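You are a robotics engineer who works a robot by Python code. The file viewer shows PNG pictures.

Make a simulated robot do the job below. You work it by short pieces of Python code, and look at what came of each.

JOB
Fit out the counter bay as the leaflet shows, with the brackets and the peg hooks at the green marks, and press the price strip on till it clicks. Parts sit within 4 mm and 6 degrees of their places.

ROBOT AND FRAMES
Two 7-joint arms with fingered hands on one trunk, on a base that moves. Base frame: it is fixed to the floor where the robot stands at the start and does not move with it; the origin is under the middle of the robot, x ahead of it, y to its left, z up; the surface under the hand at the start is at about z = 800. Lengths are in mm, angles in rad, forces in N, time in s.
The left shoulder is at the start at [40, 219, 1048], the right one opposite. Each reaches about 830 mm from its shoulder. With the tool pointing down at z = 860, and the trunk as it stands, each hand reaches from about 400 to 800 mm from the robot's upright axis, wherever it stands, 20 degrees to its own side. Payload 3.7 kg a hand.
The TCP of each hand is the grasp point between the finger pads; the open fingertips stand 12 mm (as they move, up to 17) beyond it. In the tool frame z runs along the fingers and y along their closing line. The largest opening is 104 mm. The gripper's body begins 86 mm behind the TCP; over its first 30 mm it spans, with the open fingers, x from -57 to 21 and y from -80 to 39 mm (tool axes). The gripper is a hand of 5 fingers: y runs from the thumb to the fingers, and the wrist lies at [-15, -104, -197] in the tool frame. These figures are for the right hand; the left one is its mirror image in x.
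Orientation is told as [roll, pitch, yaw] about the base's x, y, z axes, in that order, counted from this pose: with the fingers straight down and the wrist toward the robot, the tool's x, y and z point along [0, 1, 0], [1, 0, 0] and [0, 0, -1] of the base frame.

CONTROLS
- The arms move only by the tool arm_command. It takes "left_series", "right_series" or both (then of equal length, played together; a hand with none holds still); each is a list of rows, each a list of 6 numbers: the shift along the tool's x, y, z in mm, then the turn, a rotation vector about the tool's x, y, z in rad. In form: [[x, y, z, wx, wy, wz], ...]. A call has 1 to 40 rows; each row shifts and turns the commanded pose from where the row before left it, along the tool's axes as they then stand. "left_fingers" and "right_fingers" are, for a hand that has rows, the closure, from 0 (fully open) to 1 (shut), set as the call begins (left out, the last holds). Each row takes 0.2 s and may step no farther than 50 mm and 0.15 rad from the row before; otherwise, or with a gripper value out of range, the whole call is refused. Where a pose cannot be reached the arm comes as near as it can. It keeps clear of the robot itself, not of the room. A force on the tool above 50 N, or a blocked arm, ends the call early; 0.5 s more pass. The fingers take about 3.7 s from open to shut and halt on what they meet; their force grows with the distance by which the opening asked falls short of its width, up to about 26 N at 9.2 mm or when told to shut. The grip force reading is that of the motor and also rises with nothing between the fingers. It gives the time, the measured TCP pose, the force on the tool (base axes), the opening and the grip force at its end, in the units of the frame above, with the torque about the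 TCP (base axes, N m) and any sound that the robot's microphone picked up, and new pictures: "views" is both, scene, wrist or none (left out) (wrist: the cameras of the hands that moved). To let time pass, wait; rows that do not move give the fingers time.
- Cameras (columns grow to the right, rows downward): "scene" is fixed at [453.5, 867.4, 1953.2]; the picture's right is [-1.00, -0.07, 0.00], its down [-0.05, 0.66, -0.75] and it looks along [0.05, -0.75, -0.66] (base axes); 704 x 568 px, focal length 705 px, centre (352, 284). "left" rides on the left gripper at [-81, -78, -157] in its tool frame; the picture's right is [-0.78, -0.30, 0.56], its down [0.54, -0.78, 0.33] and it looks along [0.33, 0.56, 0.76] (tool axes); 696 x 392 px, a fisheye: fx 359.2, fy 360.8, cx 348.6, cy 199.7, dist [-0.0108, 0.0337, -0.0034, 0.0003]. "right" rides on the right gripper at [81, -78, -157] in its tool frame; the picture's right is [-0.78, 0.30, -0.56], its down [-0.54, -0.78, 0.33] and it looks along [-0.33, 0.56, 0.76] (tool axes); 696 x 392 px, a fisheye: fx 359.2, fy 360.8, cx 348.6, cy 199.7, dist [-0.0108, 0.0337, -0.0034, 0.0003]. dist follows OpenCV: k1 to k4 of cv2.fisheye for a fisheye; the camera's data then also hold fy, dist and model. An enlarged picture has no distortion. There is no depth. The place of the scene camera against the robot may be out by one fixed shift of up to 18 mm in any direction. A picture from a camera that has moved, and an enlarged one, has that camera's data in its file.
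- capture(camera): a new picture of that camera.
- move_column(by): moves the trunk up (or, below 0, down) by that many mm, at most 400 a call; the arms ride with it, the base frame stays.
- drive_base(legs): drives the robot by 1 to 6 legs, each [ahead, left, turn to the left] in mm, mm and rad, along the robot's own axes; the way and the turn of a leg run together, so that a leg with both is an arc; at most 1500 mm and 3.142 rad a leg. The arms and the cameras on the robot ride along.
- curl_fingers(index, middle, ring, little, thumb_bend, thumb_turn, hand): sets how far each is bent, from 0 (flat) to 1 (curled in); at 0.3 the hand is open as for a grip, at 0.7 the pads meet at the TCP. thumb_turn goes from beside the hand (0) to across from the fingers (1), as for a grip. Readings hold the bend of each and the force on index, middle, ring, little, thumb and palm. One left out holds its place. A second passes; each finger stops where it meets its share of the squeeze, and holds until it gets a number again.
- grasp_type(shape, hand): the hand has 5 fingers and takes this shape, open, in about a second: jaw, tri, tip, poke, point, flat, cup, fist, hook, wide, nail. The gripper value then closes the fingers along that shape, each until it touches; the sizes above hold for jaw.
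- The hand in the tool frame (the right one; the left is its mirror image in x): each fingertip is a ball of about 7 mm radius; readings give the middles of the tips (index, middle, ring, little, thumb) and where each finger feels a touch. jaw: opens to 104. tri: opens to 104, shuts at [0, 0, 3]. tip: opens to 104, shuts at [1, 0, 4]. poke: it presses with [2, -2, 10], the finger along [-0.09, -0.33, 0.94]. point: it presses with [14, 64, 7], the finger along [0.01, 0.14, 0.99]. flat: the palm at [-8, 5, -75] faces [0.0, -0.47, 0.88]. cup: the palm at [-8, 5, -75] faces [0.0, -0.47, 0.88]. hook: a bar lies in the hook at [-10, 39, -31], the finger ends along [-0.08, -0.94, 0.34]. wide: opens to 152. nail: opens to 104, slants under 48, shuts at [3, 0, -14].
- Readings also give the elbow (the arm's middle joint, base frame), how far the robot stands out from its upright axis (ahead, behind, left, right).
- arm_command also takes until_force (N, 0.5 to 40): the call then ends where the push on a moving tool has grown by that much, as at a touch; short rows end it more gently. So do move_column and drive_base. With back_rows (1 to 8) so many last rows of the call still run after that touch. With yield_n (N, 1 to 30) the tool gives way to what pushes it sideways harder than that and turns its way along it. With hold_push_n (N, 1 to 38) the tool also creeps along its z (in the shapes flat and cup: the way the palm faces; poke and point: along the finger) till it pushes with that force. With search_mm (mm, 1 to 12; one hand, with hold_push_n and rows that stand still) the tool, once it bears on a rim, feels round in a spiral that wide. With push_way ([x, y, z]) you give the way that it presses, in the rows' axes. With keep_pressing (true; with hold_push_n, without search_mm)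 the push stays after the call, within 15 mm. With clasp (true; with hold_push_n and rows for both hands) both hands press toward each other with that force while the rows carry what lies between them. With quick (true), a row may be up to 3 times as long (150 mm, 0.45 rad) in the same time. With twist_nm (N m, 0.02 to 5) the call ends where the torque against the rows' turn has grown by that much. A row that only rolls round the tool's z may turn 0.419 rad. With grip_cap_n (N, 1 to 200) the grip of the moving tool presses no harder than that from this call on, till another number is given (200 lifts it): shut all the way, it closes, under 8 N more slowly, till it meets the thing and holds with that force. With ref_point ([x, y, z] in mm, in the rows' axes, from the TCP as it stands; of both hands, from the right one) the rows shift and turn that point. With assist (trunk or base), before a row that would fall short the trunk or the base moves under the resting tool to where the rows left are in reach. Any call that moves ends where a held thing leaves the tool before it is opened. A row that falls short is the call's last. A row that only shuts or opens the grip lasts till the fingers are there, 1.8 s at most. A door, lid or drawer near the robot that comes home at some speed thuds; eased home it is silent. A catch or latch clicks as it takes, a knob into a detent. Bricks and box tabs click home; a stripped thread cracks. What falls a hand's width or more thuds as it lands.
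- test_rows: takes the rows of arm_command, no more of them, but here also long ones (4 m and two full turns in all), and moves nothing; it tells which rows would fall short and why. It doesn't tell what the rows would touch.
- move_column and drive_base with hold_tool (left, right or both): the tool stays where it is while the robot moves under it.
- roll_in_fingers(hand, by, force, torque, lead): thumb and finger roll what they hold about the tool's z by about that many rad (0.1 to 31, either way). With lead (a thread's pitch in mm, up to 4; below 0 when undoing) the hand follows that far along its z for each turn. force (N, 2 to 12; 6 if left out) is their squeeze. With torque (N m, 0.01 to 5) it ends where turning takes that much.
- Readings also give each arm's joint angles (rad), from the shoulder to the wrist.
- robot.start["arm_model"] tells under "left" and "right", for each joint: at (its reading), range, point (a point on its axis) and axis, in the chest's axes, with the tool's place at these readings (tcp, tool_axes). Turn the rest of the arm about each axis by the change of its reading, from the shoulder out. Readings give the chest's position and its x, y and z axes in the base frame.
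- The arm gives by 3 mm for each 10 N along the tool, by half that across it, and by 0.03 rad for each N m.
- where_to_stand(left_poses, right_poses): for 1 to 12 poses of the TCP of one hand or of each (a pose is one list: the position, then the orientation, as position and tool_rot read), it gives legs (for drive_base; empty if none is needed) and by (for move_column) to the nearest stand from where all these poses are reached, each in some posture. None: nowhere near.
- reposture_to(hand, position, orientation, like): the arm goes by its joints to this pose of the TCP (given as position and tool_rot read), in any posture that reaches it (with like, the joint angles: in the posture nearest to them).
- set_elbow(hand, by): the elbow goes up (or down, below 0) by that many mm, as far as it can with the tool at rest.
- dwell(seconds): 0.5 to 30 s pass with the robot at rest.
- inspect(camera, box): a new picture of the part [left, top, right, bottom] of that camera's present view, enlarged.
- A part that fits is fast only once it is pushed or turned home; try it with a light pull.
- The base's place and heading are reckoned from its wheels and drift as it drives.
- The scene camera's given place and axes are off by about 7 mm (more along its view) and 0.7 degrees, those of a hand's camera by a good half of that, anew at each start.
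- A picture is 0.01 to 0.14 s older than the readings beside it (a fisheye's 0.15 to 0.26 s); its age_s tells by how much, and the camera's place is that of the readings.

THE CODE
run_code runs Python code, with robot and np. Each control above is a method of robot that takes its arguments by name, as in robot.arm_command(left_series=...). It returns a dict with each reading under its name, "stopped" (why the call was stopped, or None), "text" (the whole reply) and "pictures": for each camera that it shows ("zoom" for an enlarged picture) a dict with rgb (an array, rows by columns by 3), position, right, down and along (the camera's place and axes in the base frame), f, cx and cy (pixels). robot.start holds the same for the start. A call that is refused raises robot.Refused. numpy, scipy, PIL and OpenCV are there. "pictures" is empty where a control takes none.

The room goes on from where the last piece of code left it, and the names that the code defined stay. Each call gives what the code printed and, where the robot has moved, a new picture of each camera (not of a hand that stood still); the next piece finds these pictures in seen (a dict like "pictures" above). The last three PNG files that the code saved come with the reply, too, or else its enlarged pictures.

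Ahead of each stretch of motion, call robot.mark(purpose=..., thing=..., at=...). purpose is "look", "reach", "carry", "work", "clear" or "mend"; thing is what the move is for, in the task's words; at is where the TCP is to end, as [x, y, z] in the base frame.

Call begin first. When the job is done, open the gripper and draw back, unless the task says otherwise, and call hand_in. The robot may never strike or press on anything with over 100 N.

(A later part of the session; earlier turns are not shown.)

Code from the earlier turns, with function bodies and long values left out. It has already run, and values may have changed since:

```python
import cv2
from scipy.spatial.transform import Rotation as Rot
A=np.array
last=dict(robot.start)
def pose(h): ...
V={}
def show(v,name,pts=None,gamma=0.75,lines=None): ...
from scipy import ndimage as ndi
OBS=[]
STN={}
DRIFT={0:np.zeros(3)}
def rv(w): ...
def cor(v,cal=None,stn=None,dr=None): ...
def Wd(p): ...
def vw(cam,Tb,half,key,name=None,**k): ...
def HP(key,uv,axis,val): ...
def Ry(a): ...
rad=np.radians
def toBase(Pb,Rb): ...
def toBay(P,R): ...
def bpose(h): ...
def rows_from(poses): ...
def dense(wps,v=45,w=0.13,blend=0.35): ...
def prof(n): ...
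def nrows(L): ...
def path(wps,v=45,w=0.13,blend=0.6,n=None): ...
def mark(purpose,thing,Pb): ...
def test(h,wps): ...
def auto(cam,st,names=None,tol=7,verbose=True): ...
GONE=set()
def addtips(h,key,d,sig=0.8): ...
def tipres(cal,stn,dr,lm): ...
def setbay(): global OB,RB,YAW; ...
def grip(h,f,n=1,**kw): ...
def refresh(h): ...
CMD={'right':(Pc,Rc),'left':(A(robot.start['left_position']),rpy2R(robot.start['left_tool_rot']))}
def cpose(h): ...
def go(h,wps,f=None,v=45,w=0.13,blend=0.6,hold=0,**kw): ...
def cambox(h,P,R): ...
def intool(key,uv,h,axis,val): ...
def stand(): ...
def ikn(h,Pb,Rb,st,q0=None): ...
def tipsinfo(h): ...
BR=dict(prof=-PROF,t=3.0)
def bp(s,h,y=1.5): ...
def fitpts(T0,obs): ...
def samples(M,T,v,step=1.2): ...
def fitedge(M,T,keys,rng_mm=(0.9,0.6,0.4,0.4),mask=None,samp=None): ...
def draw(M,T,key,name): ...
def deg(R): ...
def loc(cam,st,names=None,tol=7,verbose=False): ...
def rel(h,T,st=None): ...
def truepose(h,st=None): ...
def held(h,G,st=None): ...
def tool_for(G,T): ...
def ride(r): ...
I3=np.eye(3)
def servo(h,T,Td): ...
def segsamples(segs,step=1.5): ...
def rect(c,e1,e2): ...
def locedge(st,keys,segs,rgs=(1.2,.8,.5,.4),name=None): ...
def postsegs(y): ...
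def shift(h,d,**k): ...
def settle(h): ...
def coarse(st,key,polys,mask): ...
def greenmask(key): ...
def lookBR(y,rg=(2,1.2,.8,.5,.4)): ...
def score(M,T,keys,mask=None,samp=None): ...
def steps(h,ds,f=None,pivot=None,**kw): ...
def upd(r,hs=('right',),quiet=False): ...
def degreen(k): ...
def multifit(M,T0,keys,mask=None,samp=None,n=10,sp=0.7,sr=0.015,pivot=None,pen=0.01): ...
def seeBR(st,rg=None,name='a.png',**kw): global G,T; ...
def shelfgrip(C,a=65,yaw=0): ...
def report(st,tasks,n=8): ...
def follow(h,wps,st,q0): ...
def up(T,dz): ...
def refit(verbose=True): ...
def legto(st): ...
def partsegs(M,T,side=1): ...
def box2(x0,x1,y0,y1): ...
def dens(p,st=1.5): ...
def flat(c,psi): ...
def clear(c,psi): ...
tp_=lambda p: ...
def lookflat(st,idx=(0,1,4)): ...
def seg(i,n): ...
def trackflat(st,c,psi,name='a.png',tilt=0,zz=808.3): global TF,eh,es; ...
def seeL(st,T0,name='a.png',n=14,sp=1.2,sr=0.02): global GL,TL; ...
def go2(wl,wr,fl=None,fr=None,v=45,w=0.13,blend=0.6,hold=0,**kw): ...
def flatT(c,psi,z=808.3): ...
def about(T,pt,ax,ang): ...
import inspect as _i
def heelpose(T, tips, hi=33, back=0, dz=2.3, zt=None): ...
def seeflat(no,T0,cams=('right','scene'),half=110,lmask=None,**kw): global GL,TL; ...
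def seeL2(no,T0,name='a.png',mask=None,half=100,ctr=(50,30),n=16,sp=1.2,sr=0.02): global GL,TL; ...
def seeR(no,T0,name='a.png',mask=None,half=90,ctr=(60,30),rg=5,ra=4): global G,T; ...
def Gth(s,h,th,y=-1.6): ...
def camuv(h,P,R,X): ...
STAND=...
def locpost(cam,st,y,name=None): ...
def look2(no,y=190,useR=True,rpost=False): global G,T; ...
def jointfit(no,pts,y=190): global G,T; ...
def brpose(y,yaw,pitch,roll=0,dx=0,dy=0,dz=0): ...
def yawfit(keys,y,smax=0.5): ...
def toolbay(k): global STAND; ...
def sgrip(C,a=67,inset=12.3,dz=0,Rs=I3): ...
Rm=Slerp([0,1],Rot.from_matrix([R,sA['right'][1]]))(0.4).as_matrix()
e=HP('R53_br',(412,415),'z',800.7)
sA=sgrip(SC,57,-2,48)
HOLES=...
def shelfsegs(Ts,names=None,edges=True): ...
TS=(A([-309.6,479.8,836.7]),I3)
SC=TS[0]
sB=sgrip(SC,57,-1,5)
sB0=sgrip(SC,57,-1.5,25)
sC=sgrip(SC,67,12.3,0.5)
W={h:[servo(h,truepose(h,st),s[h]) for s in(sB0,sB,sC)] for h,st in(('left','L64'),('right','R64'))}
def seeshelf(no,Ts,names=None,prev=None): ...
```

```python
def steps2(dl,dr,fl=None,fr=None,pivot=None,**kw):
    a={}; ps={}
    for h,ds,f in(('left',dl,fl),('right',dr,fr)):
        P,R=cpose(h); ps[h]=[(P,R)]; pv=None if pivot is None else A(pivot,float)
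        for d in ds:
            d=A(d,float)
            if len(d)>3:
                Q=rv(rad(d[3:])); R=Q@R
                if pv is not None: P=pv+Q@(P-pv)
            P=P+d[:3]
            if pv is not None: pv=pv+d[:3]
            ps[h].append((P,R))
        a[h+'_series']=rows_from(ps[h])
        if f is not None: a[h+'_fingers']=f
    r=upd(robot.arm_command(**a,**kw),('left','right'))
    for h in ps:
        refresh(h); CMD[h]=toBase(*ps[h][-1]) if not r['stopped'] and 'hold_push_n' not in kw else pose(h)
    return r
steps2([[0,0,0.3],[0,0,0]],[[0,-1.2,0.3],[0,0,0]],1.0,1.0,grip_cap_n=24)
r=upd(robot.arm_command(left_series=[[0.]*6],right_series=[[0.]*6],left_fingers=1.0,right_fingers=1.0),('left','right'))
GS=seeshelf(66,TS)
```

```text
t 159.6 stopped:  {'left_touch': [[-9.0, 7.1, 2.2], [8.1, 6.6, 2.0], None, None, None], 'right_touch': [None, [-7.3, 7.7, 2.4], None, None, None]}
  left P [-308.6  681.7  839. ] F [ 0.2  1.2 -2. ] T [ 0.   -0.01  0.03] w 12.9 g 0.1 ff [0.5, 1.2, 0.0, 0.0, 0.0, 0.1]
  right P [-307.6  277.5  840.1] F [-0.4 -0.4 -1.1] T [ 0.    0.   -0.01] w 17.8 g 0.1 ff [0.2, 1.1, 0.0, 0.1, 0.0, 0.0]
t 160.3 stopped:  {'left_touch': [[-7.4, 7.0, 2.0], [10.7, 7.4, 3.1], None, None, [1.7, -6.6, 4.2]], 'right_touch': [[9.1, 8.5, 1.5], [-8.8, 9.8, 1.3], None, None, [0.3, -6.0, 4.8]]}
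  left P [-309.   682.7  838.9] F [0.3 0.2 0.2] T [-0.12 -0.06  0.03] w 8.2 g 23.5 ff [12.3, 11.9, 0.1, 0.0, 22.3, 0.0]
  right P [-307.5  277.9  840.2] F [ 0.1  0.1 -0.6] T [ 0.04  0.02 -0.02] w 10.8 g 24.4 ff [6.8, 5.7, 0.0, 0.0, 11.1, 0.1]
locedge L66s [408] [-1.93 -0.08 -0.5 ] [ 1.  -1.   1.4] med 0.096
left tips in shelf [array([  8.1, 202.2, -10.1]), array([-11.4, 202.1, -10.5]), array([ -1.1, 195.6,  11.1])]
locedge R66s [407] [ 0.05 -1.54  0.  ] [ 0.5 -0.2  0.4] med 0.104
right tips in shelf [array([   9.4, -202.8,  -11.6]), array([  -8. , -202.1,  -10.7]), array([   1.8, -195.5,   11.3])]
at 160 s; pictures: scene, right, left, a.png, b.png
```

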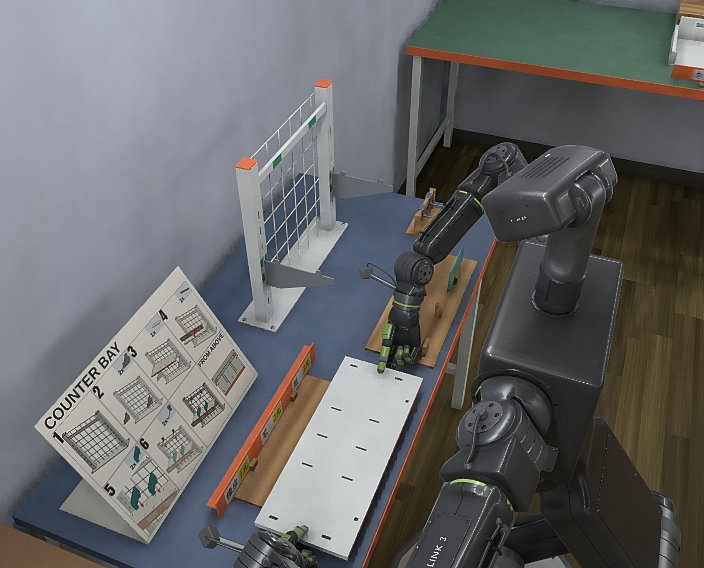

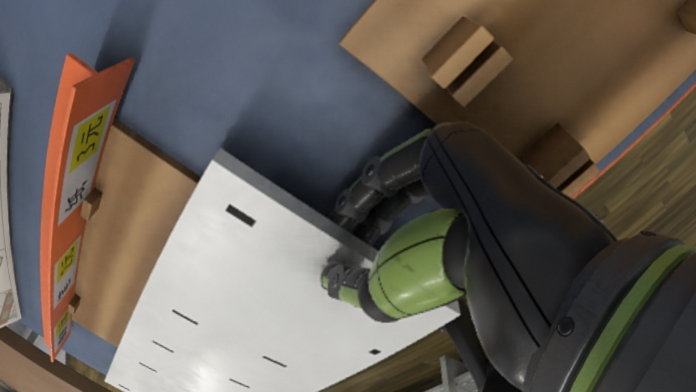

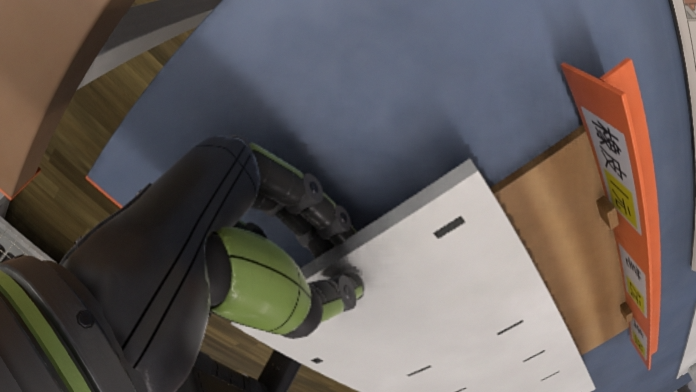

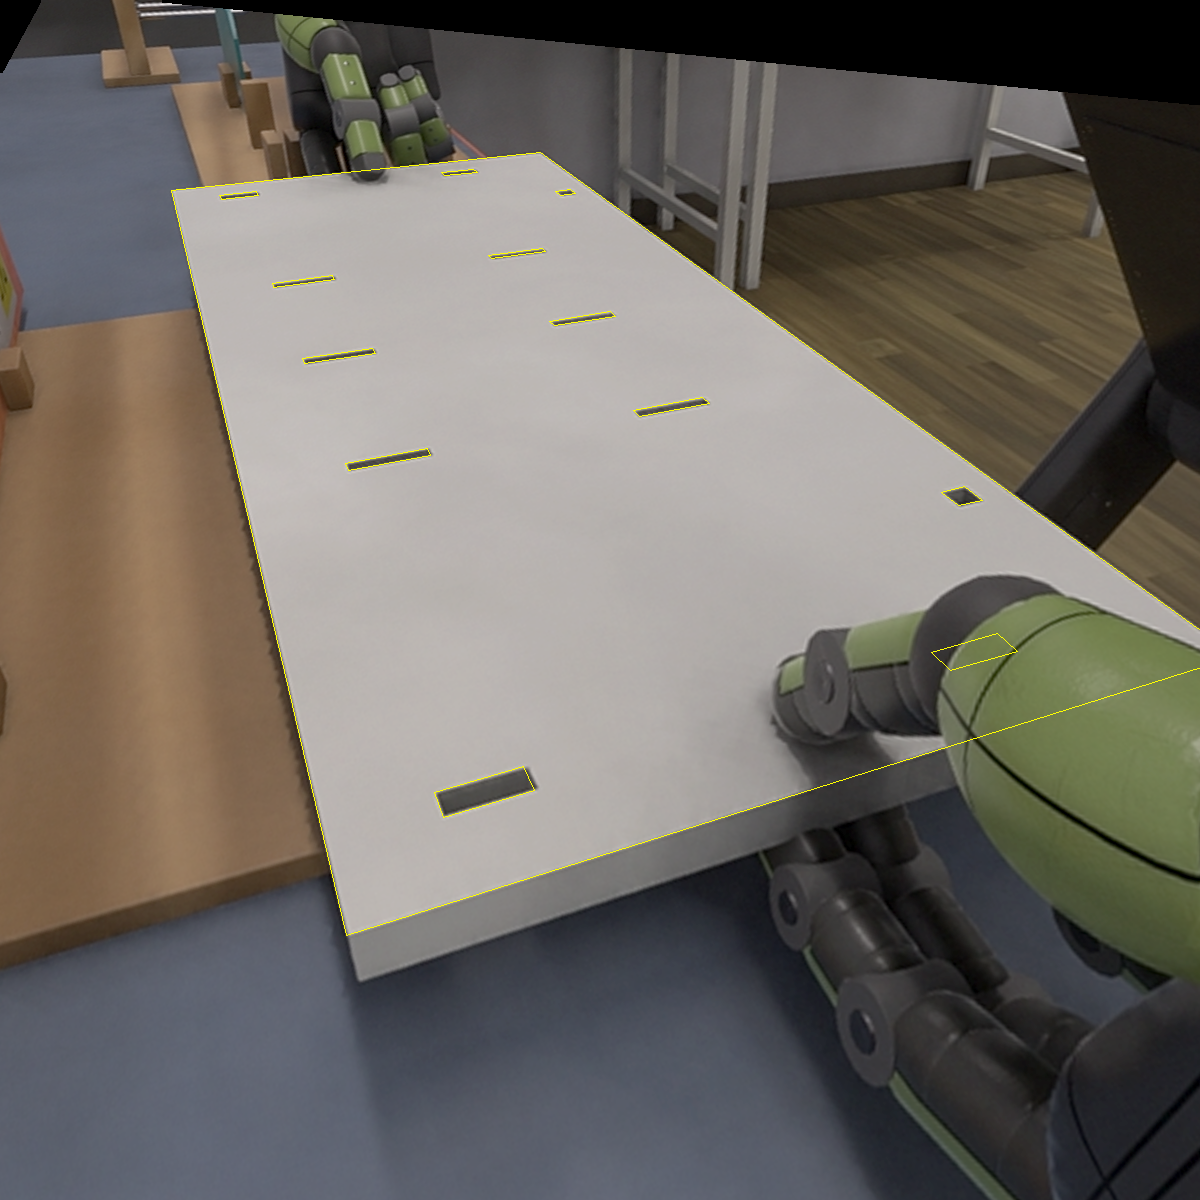

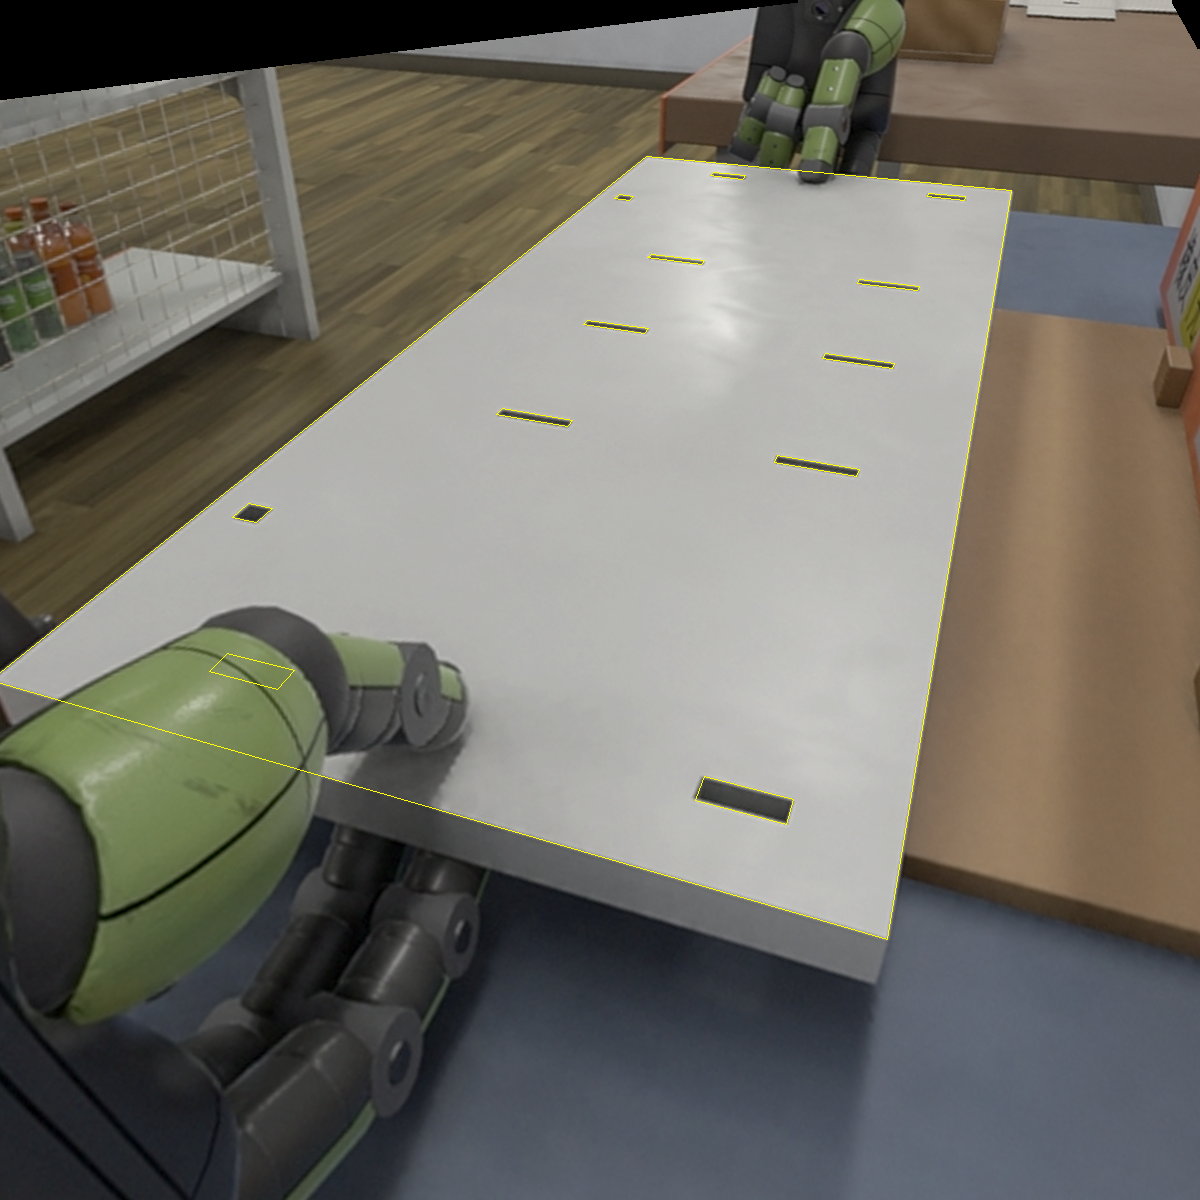

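```python
print(type(GONE)); GONE=set(GONE)|set(HOLES)
mark('carry','shelf',sgrip([-90,0,987])['right'][0])
d=[[0,0,3],[0,0,7],[0,0,10],[0,0,8],[0,0,4]]
steps2(d,d)
def relG(G): return G
GS0=GS; GS=seeshelf(67,{h:held(h,GS[h]) for h in GS})
for h in GS: Th=held(h,GS[h]); print(h,Th[0],deg(Th[1]))
```

```text
<class 'set'>
t 161.8 stopped:  {'left_touch': [[-9.0, 6.6, 2.8], [15.6, 5.7, 2.7], None, None, [1.0, -6.6, 4.1]], 'right_touch': [[7.8, 9.1, 3.0], [-9.0, 9.1, 1.6], None, None, [0.7, -4.7, 3.2]]}
  left P [-307.9  681.6  870.8] F [ 0.7 -2.  -2.1] T [-0.15 -0.05  0.  ] w 7.5 g 24.9 ff [13.8, 13.1, 0.0, 0.1, 24.0, 0.1]
  right P [-306.9  278.3  872.2] F [-0.2  2.2 -2.4] T [ 0.08  0.02 -0.02] w 8.9 g 23.7 ff [12.3, 10.5, 0.0, 0.1, 19.6, 0.1]
locedge L67s [408] [-2.72  0.56  1.38] [ -3.5 -22.1   4.5] med 0.1
left tips in shelf [array([  9.3, 202.2, -10.3]), array([-15.1, 201.9,  -9.9]), array([ -0.5, 195.3,  11. ])]
locedge R67s [409] [-2.43  0.75  2.07] [ -2.2 -20.4   1.3] med 0.098
right tips in shelf [array([   9.6, -202.8,  -10.9]), array([  -7.6, -201.8,  -10.7]), array([   0.7, -195.2,   10.5])]
left [-309.761  480.673  870.079] [ 0.01  1.28 -0.29]
right [-308.946  480.086  867.887] [ 0.03  1.35 -0.32]
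at 162 s; pictures: scene, right, left, a.png, b.png
```

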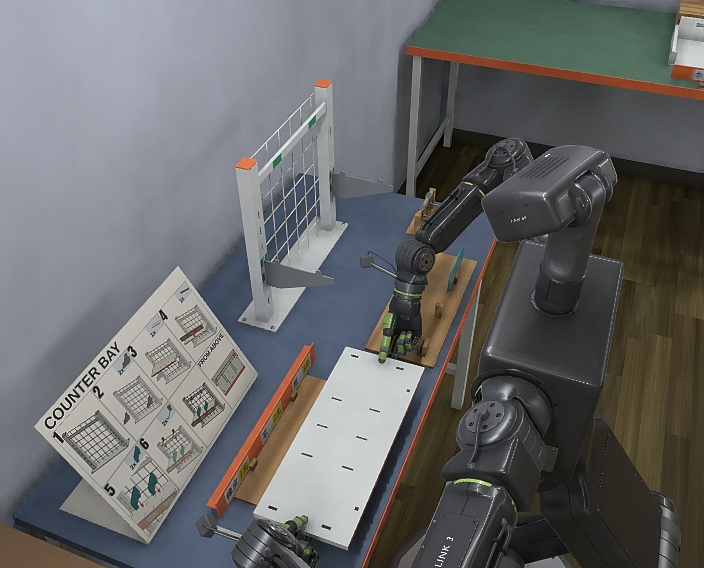

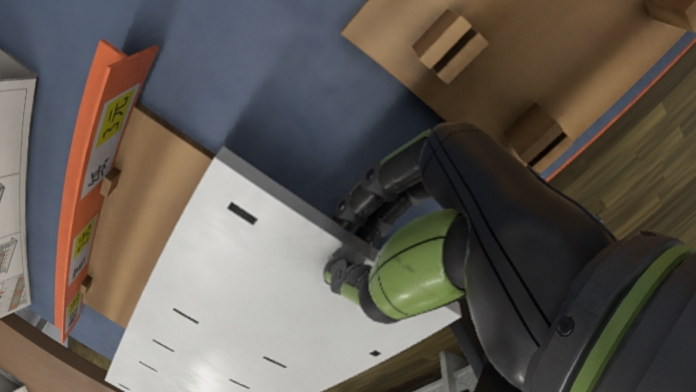

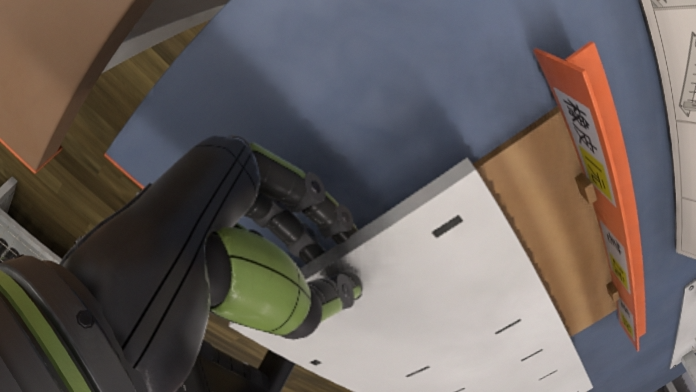

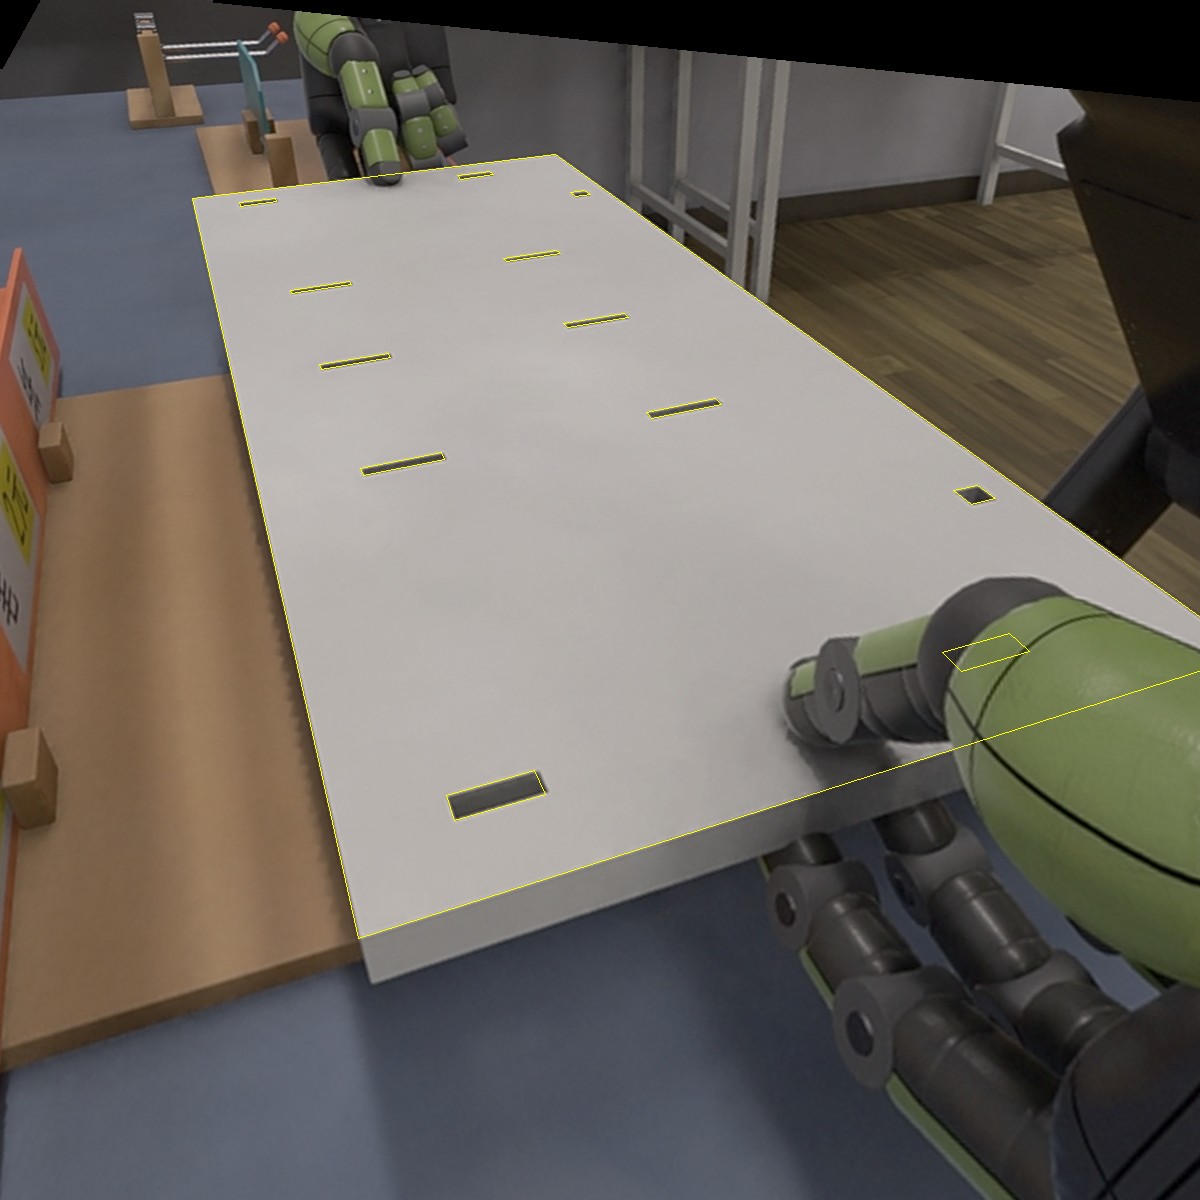

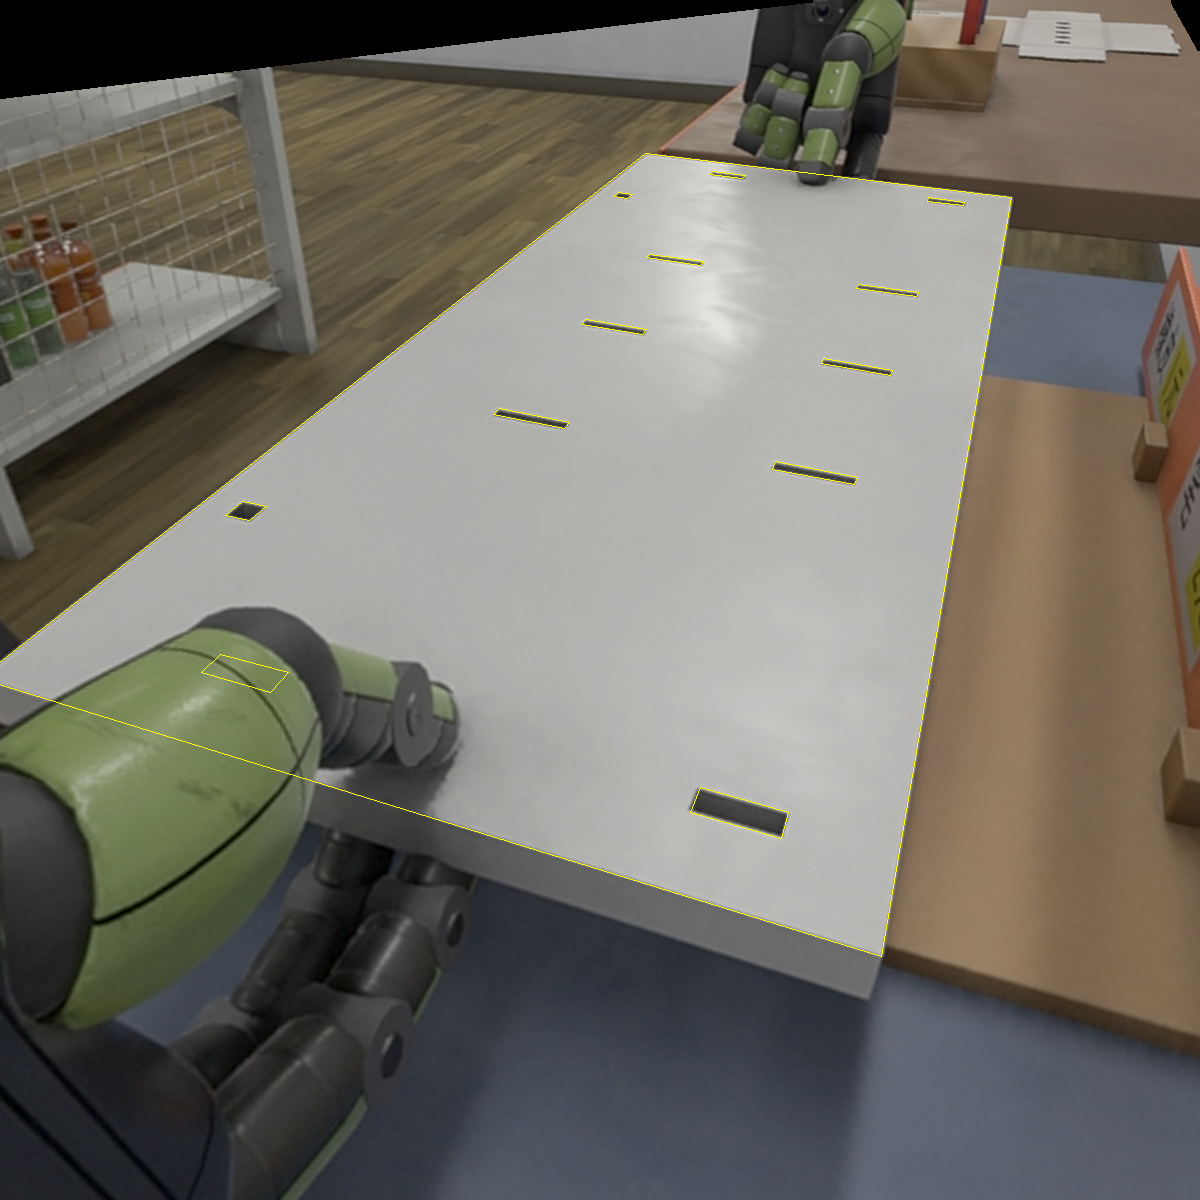

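```python
def both(d,Q=I3,pv=None):
    out={}
    for h in('left','right'):
        P,R=cpose(h); p=P if pv is None else A(pv,float)+Q@(P-A(pv,float)); out[h]=(p+A(d,float),Q@R)
    return out
b=both([20,0,146]); r=go2([b['left']],[b['right']],v=30,grip_cap_n=18)
if not r['stopped'] and min(last['left_finger_force'],last['right_finger_force'])>10:
    leg=legto((-630,0,stand()[2])); print(leg)
    r=upd(robot.drive_base(legs=[leg]),('left','right')); STAND+=1; DRIFT[STAND]=DRIFT[STAND-1].copy(); settle('right'); ride(r); print(stand())
    GS=seeshelf(68,{h:held(h,GS[h]) for h in GS})
    for h in GS: Th=held(h,GS[h]); print(h,Th[0],deg(Th[1]))
```

```text
t 163.6 stopped:  {'left_touch': [[-9.3, 5.9, 1.3], [6.3, 7.3, 3.3], None, None, [-0.2, -6.9, 3.5]], 'right_touch': [[8.5, 6.5, 2.1], [-10.0, 9.5, 2.1], None, None, [0.1, -5.4, 4.1]]}
  left P [-289.3  680.4 1016.3] F [ 0.3 -1.2 -2.3] T [-0.1   0.01  0.04] w 6.1 g 18.1 ff [9.5, 10.9, 0.1, 0.0, 17.4, 0.0]
  right P [-286.7  275.9 1017.4] F [ 0.3  1.5 -3.8] T [ 0.04  0.01 -0.01] w 8.3 g 17.7 ff [9.1, 8.6, 0.1, 0.0, 14.4, 0.0]
   left rows 7 rest [-290.8  680.2 1014.7] err [-1.7 -1.2 -3. ] [3. 5. 1.]
   right rows 7 rest [-287.3  277.4 1015.7] err [ 2.1 -1.2 -2. ] [ 1. -1. -1.]
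[5.877187708561532, -404.3580776260711, 0.0]
t 166.8 stopped:  {'left_touch': [[-7.6, 6.8, 1.9], [5.3, 6.0, 2.0], None, None, [-1.4, -8.5, 4.1]], 'right_touch': [[7.6, 8.0, 3.1], [-8.1, 8.0, 1.7], None, None, [0.7, -5.9, 4.3]]}
  left P [-284.3  255.3 1016.4] F [-0.1 -1.2 -1.9] T [-0.12 -0.07  0.02] w 6.5 g 18.0 ff [9.4, 12.5, 0.0, 0.0, 18.2, 0.0]
  right P [-286.1 -148.4 1016.6] F [-0.4  0.9 -3.5] T [ 0.13 -0.    0.03] w 8.8 g 18.2 ff [10.4, 8.2, 0.0, 0.0, 15.5, 0.1]
(np.float64(-631.3328406154378), np.float64(-18.904759622034252), np.float64(-0.012788294866247305), np.float64(1173.5423517618126))
locedge L68s [405] [-4.87 -0.11  1.17] [  0.7 -18.8  -0.9] med 0.103
left tips in shelf [array([  7.1, 201.7,  -9.8]), array([ -6.2, 201.3,  -9. ]), array([  0.1, 193.6,  11.4])]
locedge R68s [414] [-2.56 -1.14  0.03] [  4.7 -19.5   1.4] med 0.103
right tips in shelf [array([   8. , -202.7,  -10.6]), array([  -7.6, -202.4,  -11.6]), array([   0. , -195.8,    9.8])]
left [-285.378   52.948 1014.977] [ 0.07  2.35 -0.8 ]
right [-285.345   51.92  1014.603] [-0.    2.41 -0.62]
at 167 s; pictures: scene, right, left, a.png, b.png
```

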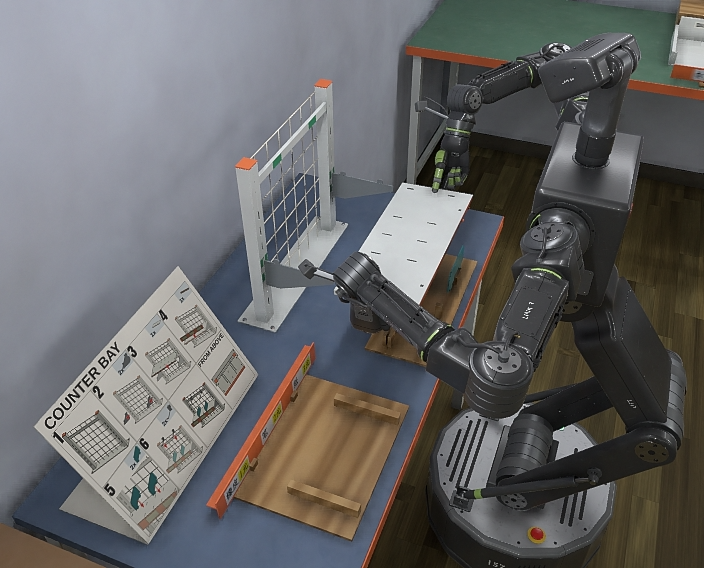

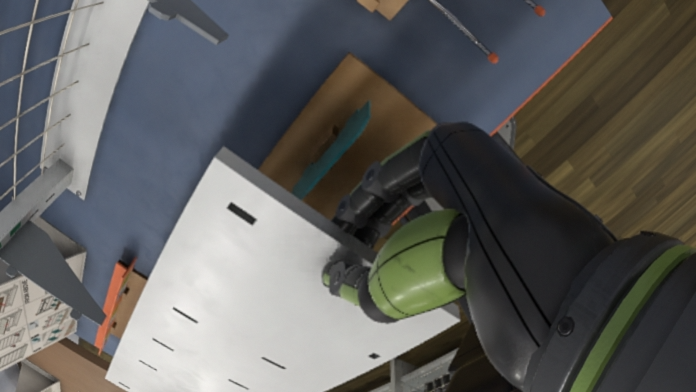

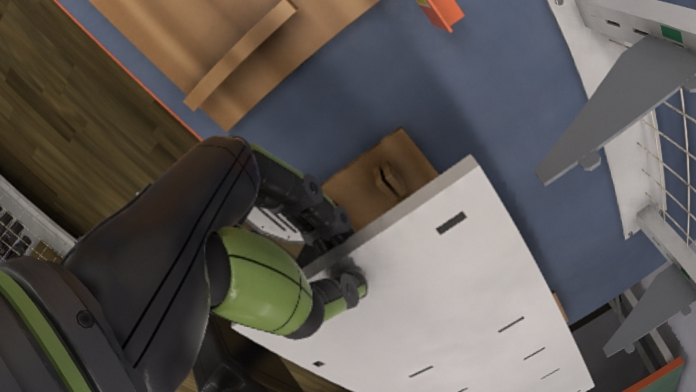

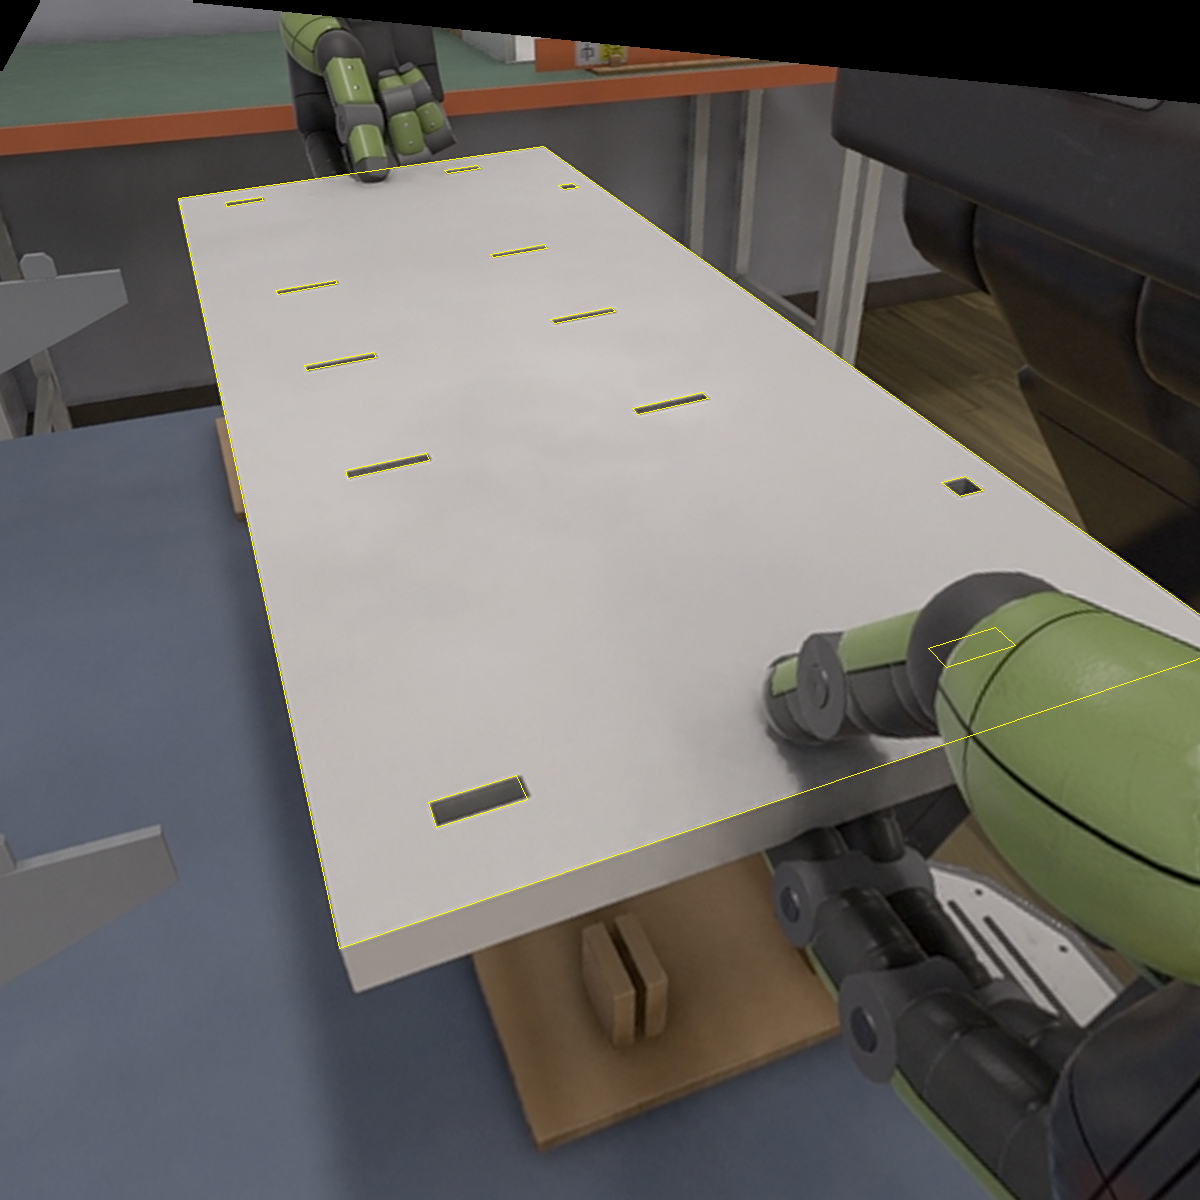

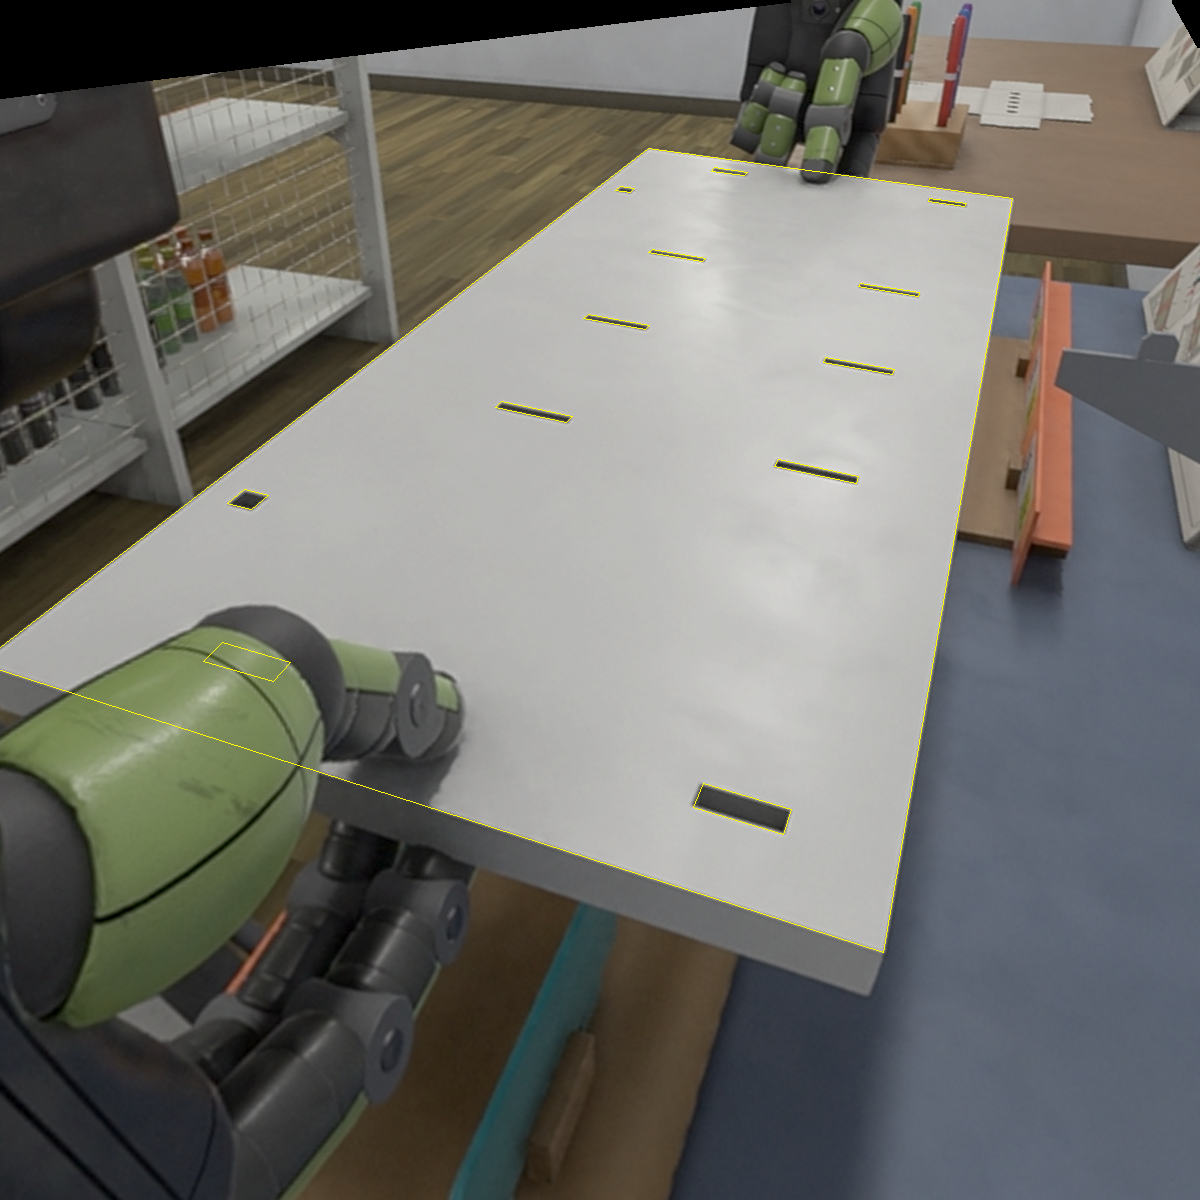

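```python
TBL=brpose(190,0.5,-0.7,0,-0.3); TBR=brpose(-190,0.25,-0.75,0,-0.3)
vw('left',[-80,190,955],110,'L68_bl',None,N=1000); draw(BR,TBL,'L68_bl','a.png')
vw('right',[-80,190,955],110,'R68_bl',None,N=1000); draw(BR,TBL,'R68_bl','b.png')
vw('right',[-110,-190,965],80,'R68_br',None,N=1000); draw(BR,TBR,'R68_br','c.png')
vw('left',[-80,-190,955],110,'L68_br',None,N=1000);
```

```text
at 167 s; pictures: a.png, b.png, c.png
```

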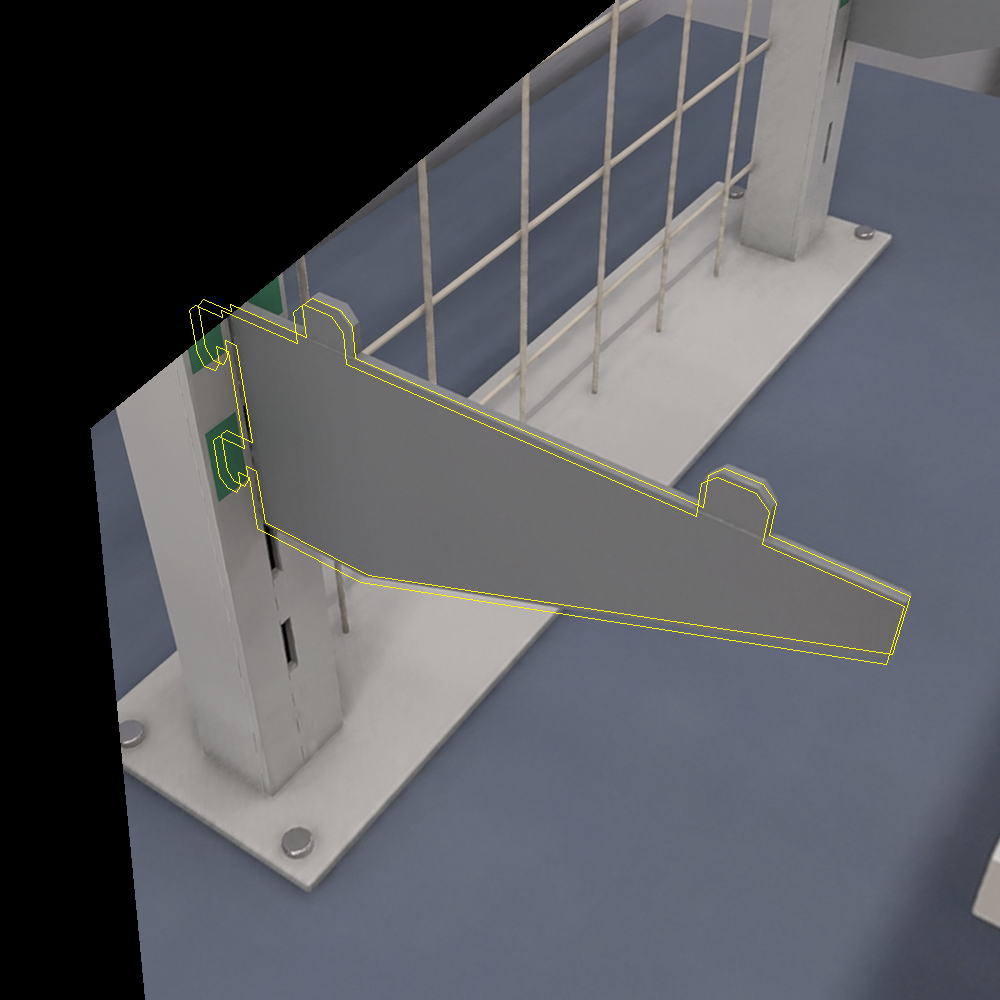

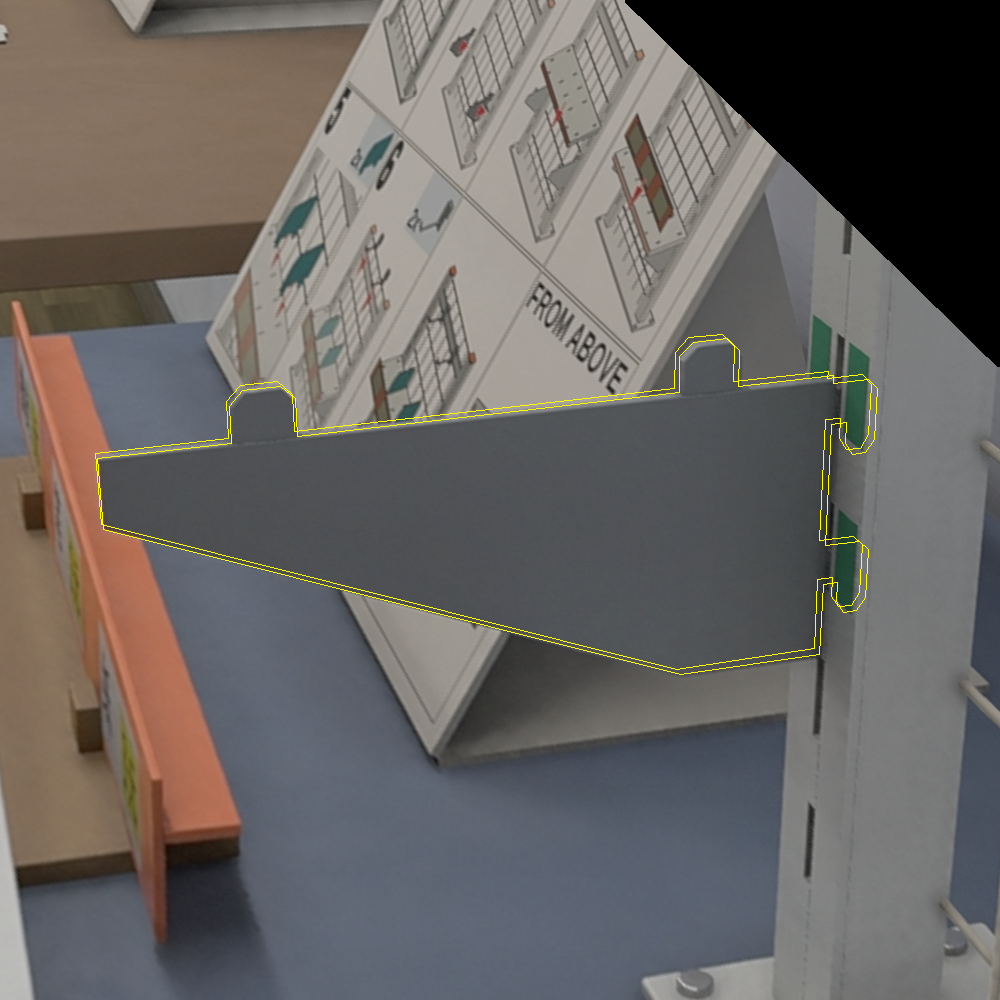

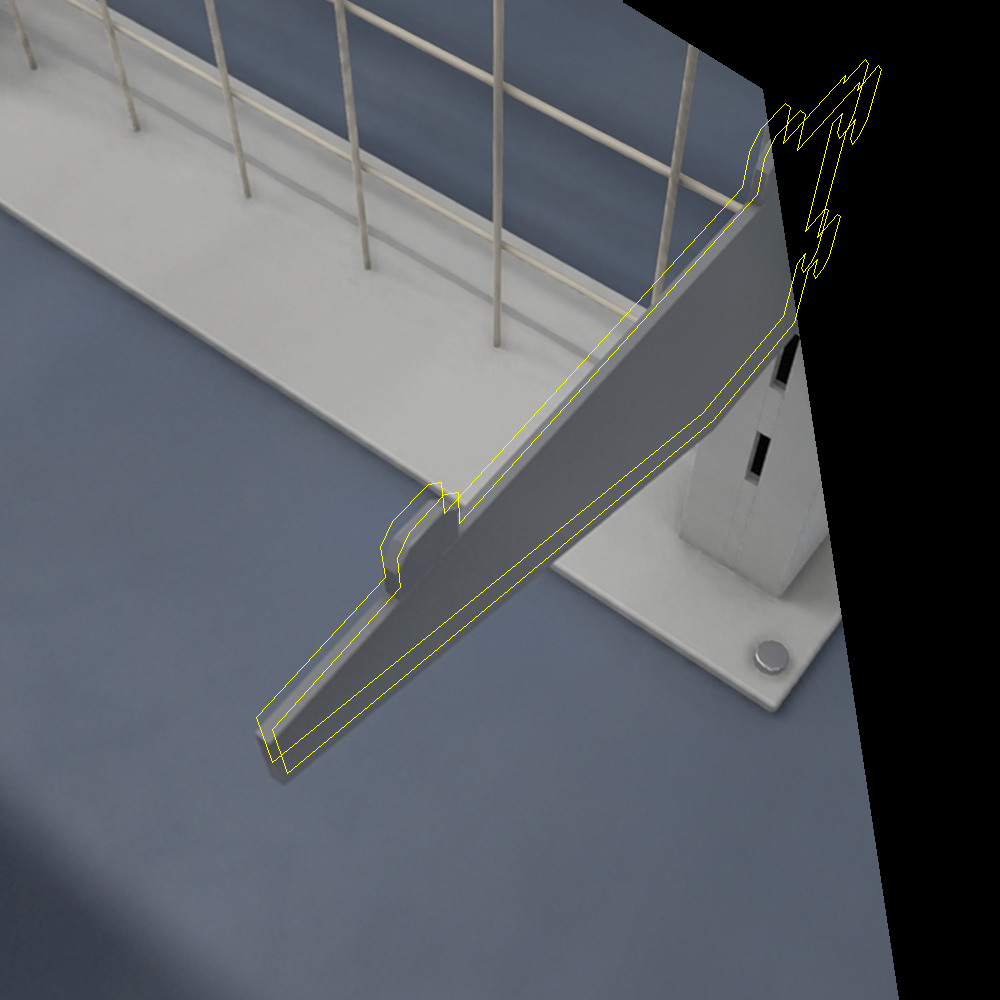

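```python
def meanT(Ts): return (np.mean([t[0] for t in Ts],0),Rot.from_matrix([t[1] for t in Ts]).mean().as_matrix())
TS=meanT([held(h,GS[h]) for h in GS]); SF=(A([-90.15,-0.55,985.7]),Ry(rad(-0.7)))
T1=(A([-215,10,1017.]),Ry(rad(0.8))); T2=(A([-134,-0.55,1013.]),SF[1])
W={h:[servo(h,TS,t) for t in(T1,T2)] for h in GS}
r=robot.test_rows(left_series=rows_from([cpose('left')]+W['left']+[servo('left',TS,SF)]),right_series=rows_from([cpose('right')]+W['right']+[servo('right',TS,SF)])); print(r['text'][:200])
go2(W['left'],W['right'],v=28)
GS=seeshelf(69,{h:held(h,GS[h]) for h in GS})
for h in GS: Th=held(h,GS[h]); print(h,Th[0],deg(Th[1]))
vw('left',[-50,190,930],110,'L69_bl',None,N=1200); draw(BR,TBL,'L69_bl','a.png')
vw('right',[-50,-190,930],110,'R69_br',None,N=1200); draw(BR,TBR,'R69_br','b.png')
```

```text
every row is in reach
left fingertips at the last pose, as now bent (base frame): [[658.0, -279.0, 977.0], [645.0, -275.0, 977.0], [642.0, -212.0, 1017.0], [632.0, -205.0, 1020.0], [649.0, -284.0, 998
t 168.9 stopped:  {'left_touch': [[-8.1, 6.6, 3.0], [7.8, 6.5, 3.1], None, None, [-0.2, -8.3, 5.6]], 'right_touch': [[8.1, 8.6, 3.1], [-9.3, 7.6, 2.3], None, None, [0.7, -5.8, 3.8]]}
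  left P [-134.2  201.8 1014.4] F [ 0.4 -0.6 -3.4] T [-0.12 -0.04  0.03] w 7.0 g 18.5 ff [9.1, 11.6, 0.0, 0.0, 17.9, 0.0]
  right P [-131.5 -200.7 1013.5] F [-0.1  0.7 -3. ] T [0.09 0.04 0.  ] w 8.6 g 17.7 ff [11.1, 7.4, 0.0, 0.0, 15.3, 0.0]
   left rows 8 rest [-135.7  201.9 1014.8] err [-0.   0.5  0.6] [-3. -1. -1.]
   right rows 8 rest [-132.5 -199.4 1014.2] err [ 0.5  2.9 -0.2] [ 3. -0. -4.]
locedge L69s [406] [ 1.85  0.65 -0.7 ] [-6.7  0.6 -4.8] med 0.118
left tips in shelf [array([  7.1, 202.2,  -9.7]), array([ -8.4, 202.3, -10.4]), array([  1. , 193.9,  11. ])]
locedge R69s [418] [1.11 0.41 0.54] [-3.9  4.  -1. ] med 0.101
right tips in shelf [array([   8.7, -202.8,  -10.2]), array([  -7. , -202.5,  -11.2]), array([   0.7, -195.9,   10.1])]
left [-134.524    0.404 1012.9  ] [ 0.27 -0.83  0.13]
right [-133.563    1.886 1013.545] [ 0.35 -0.92 -0.08]
at 169 s; pictures: scene, right, left, a.png, b.png
```

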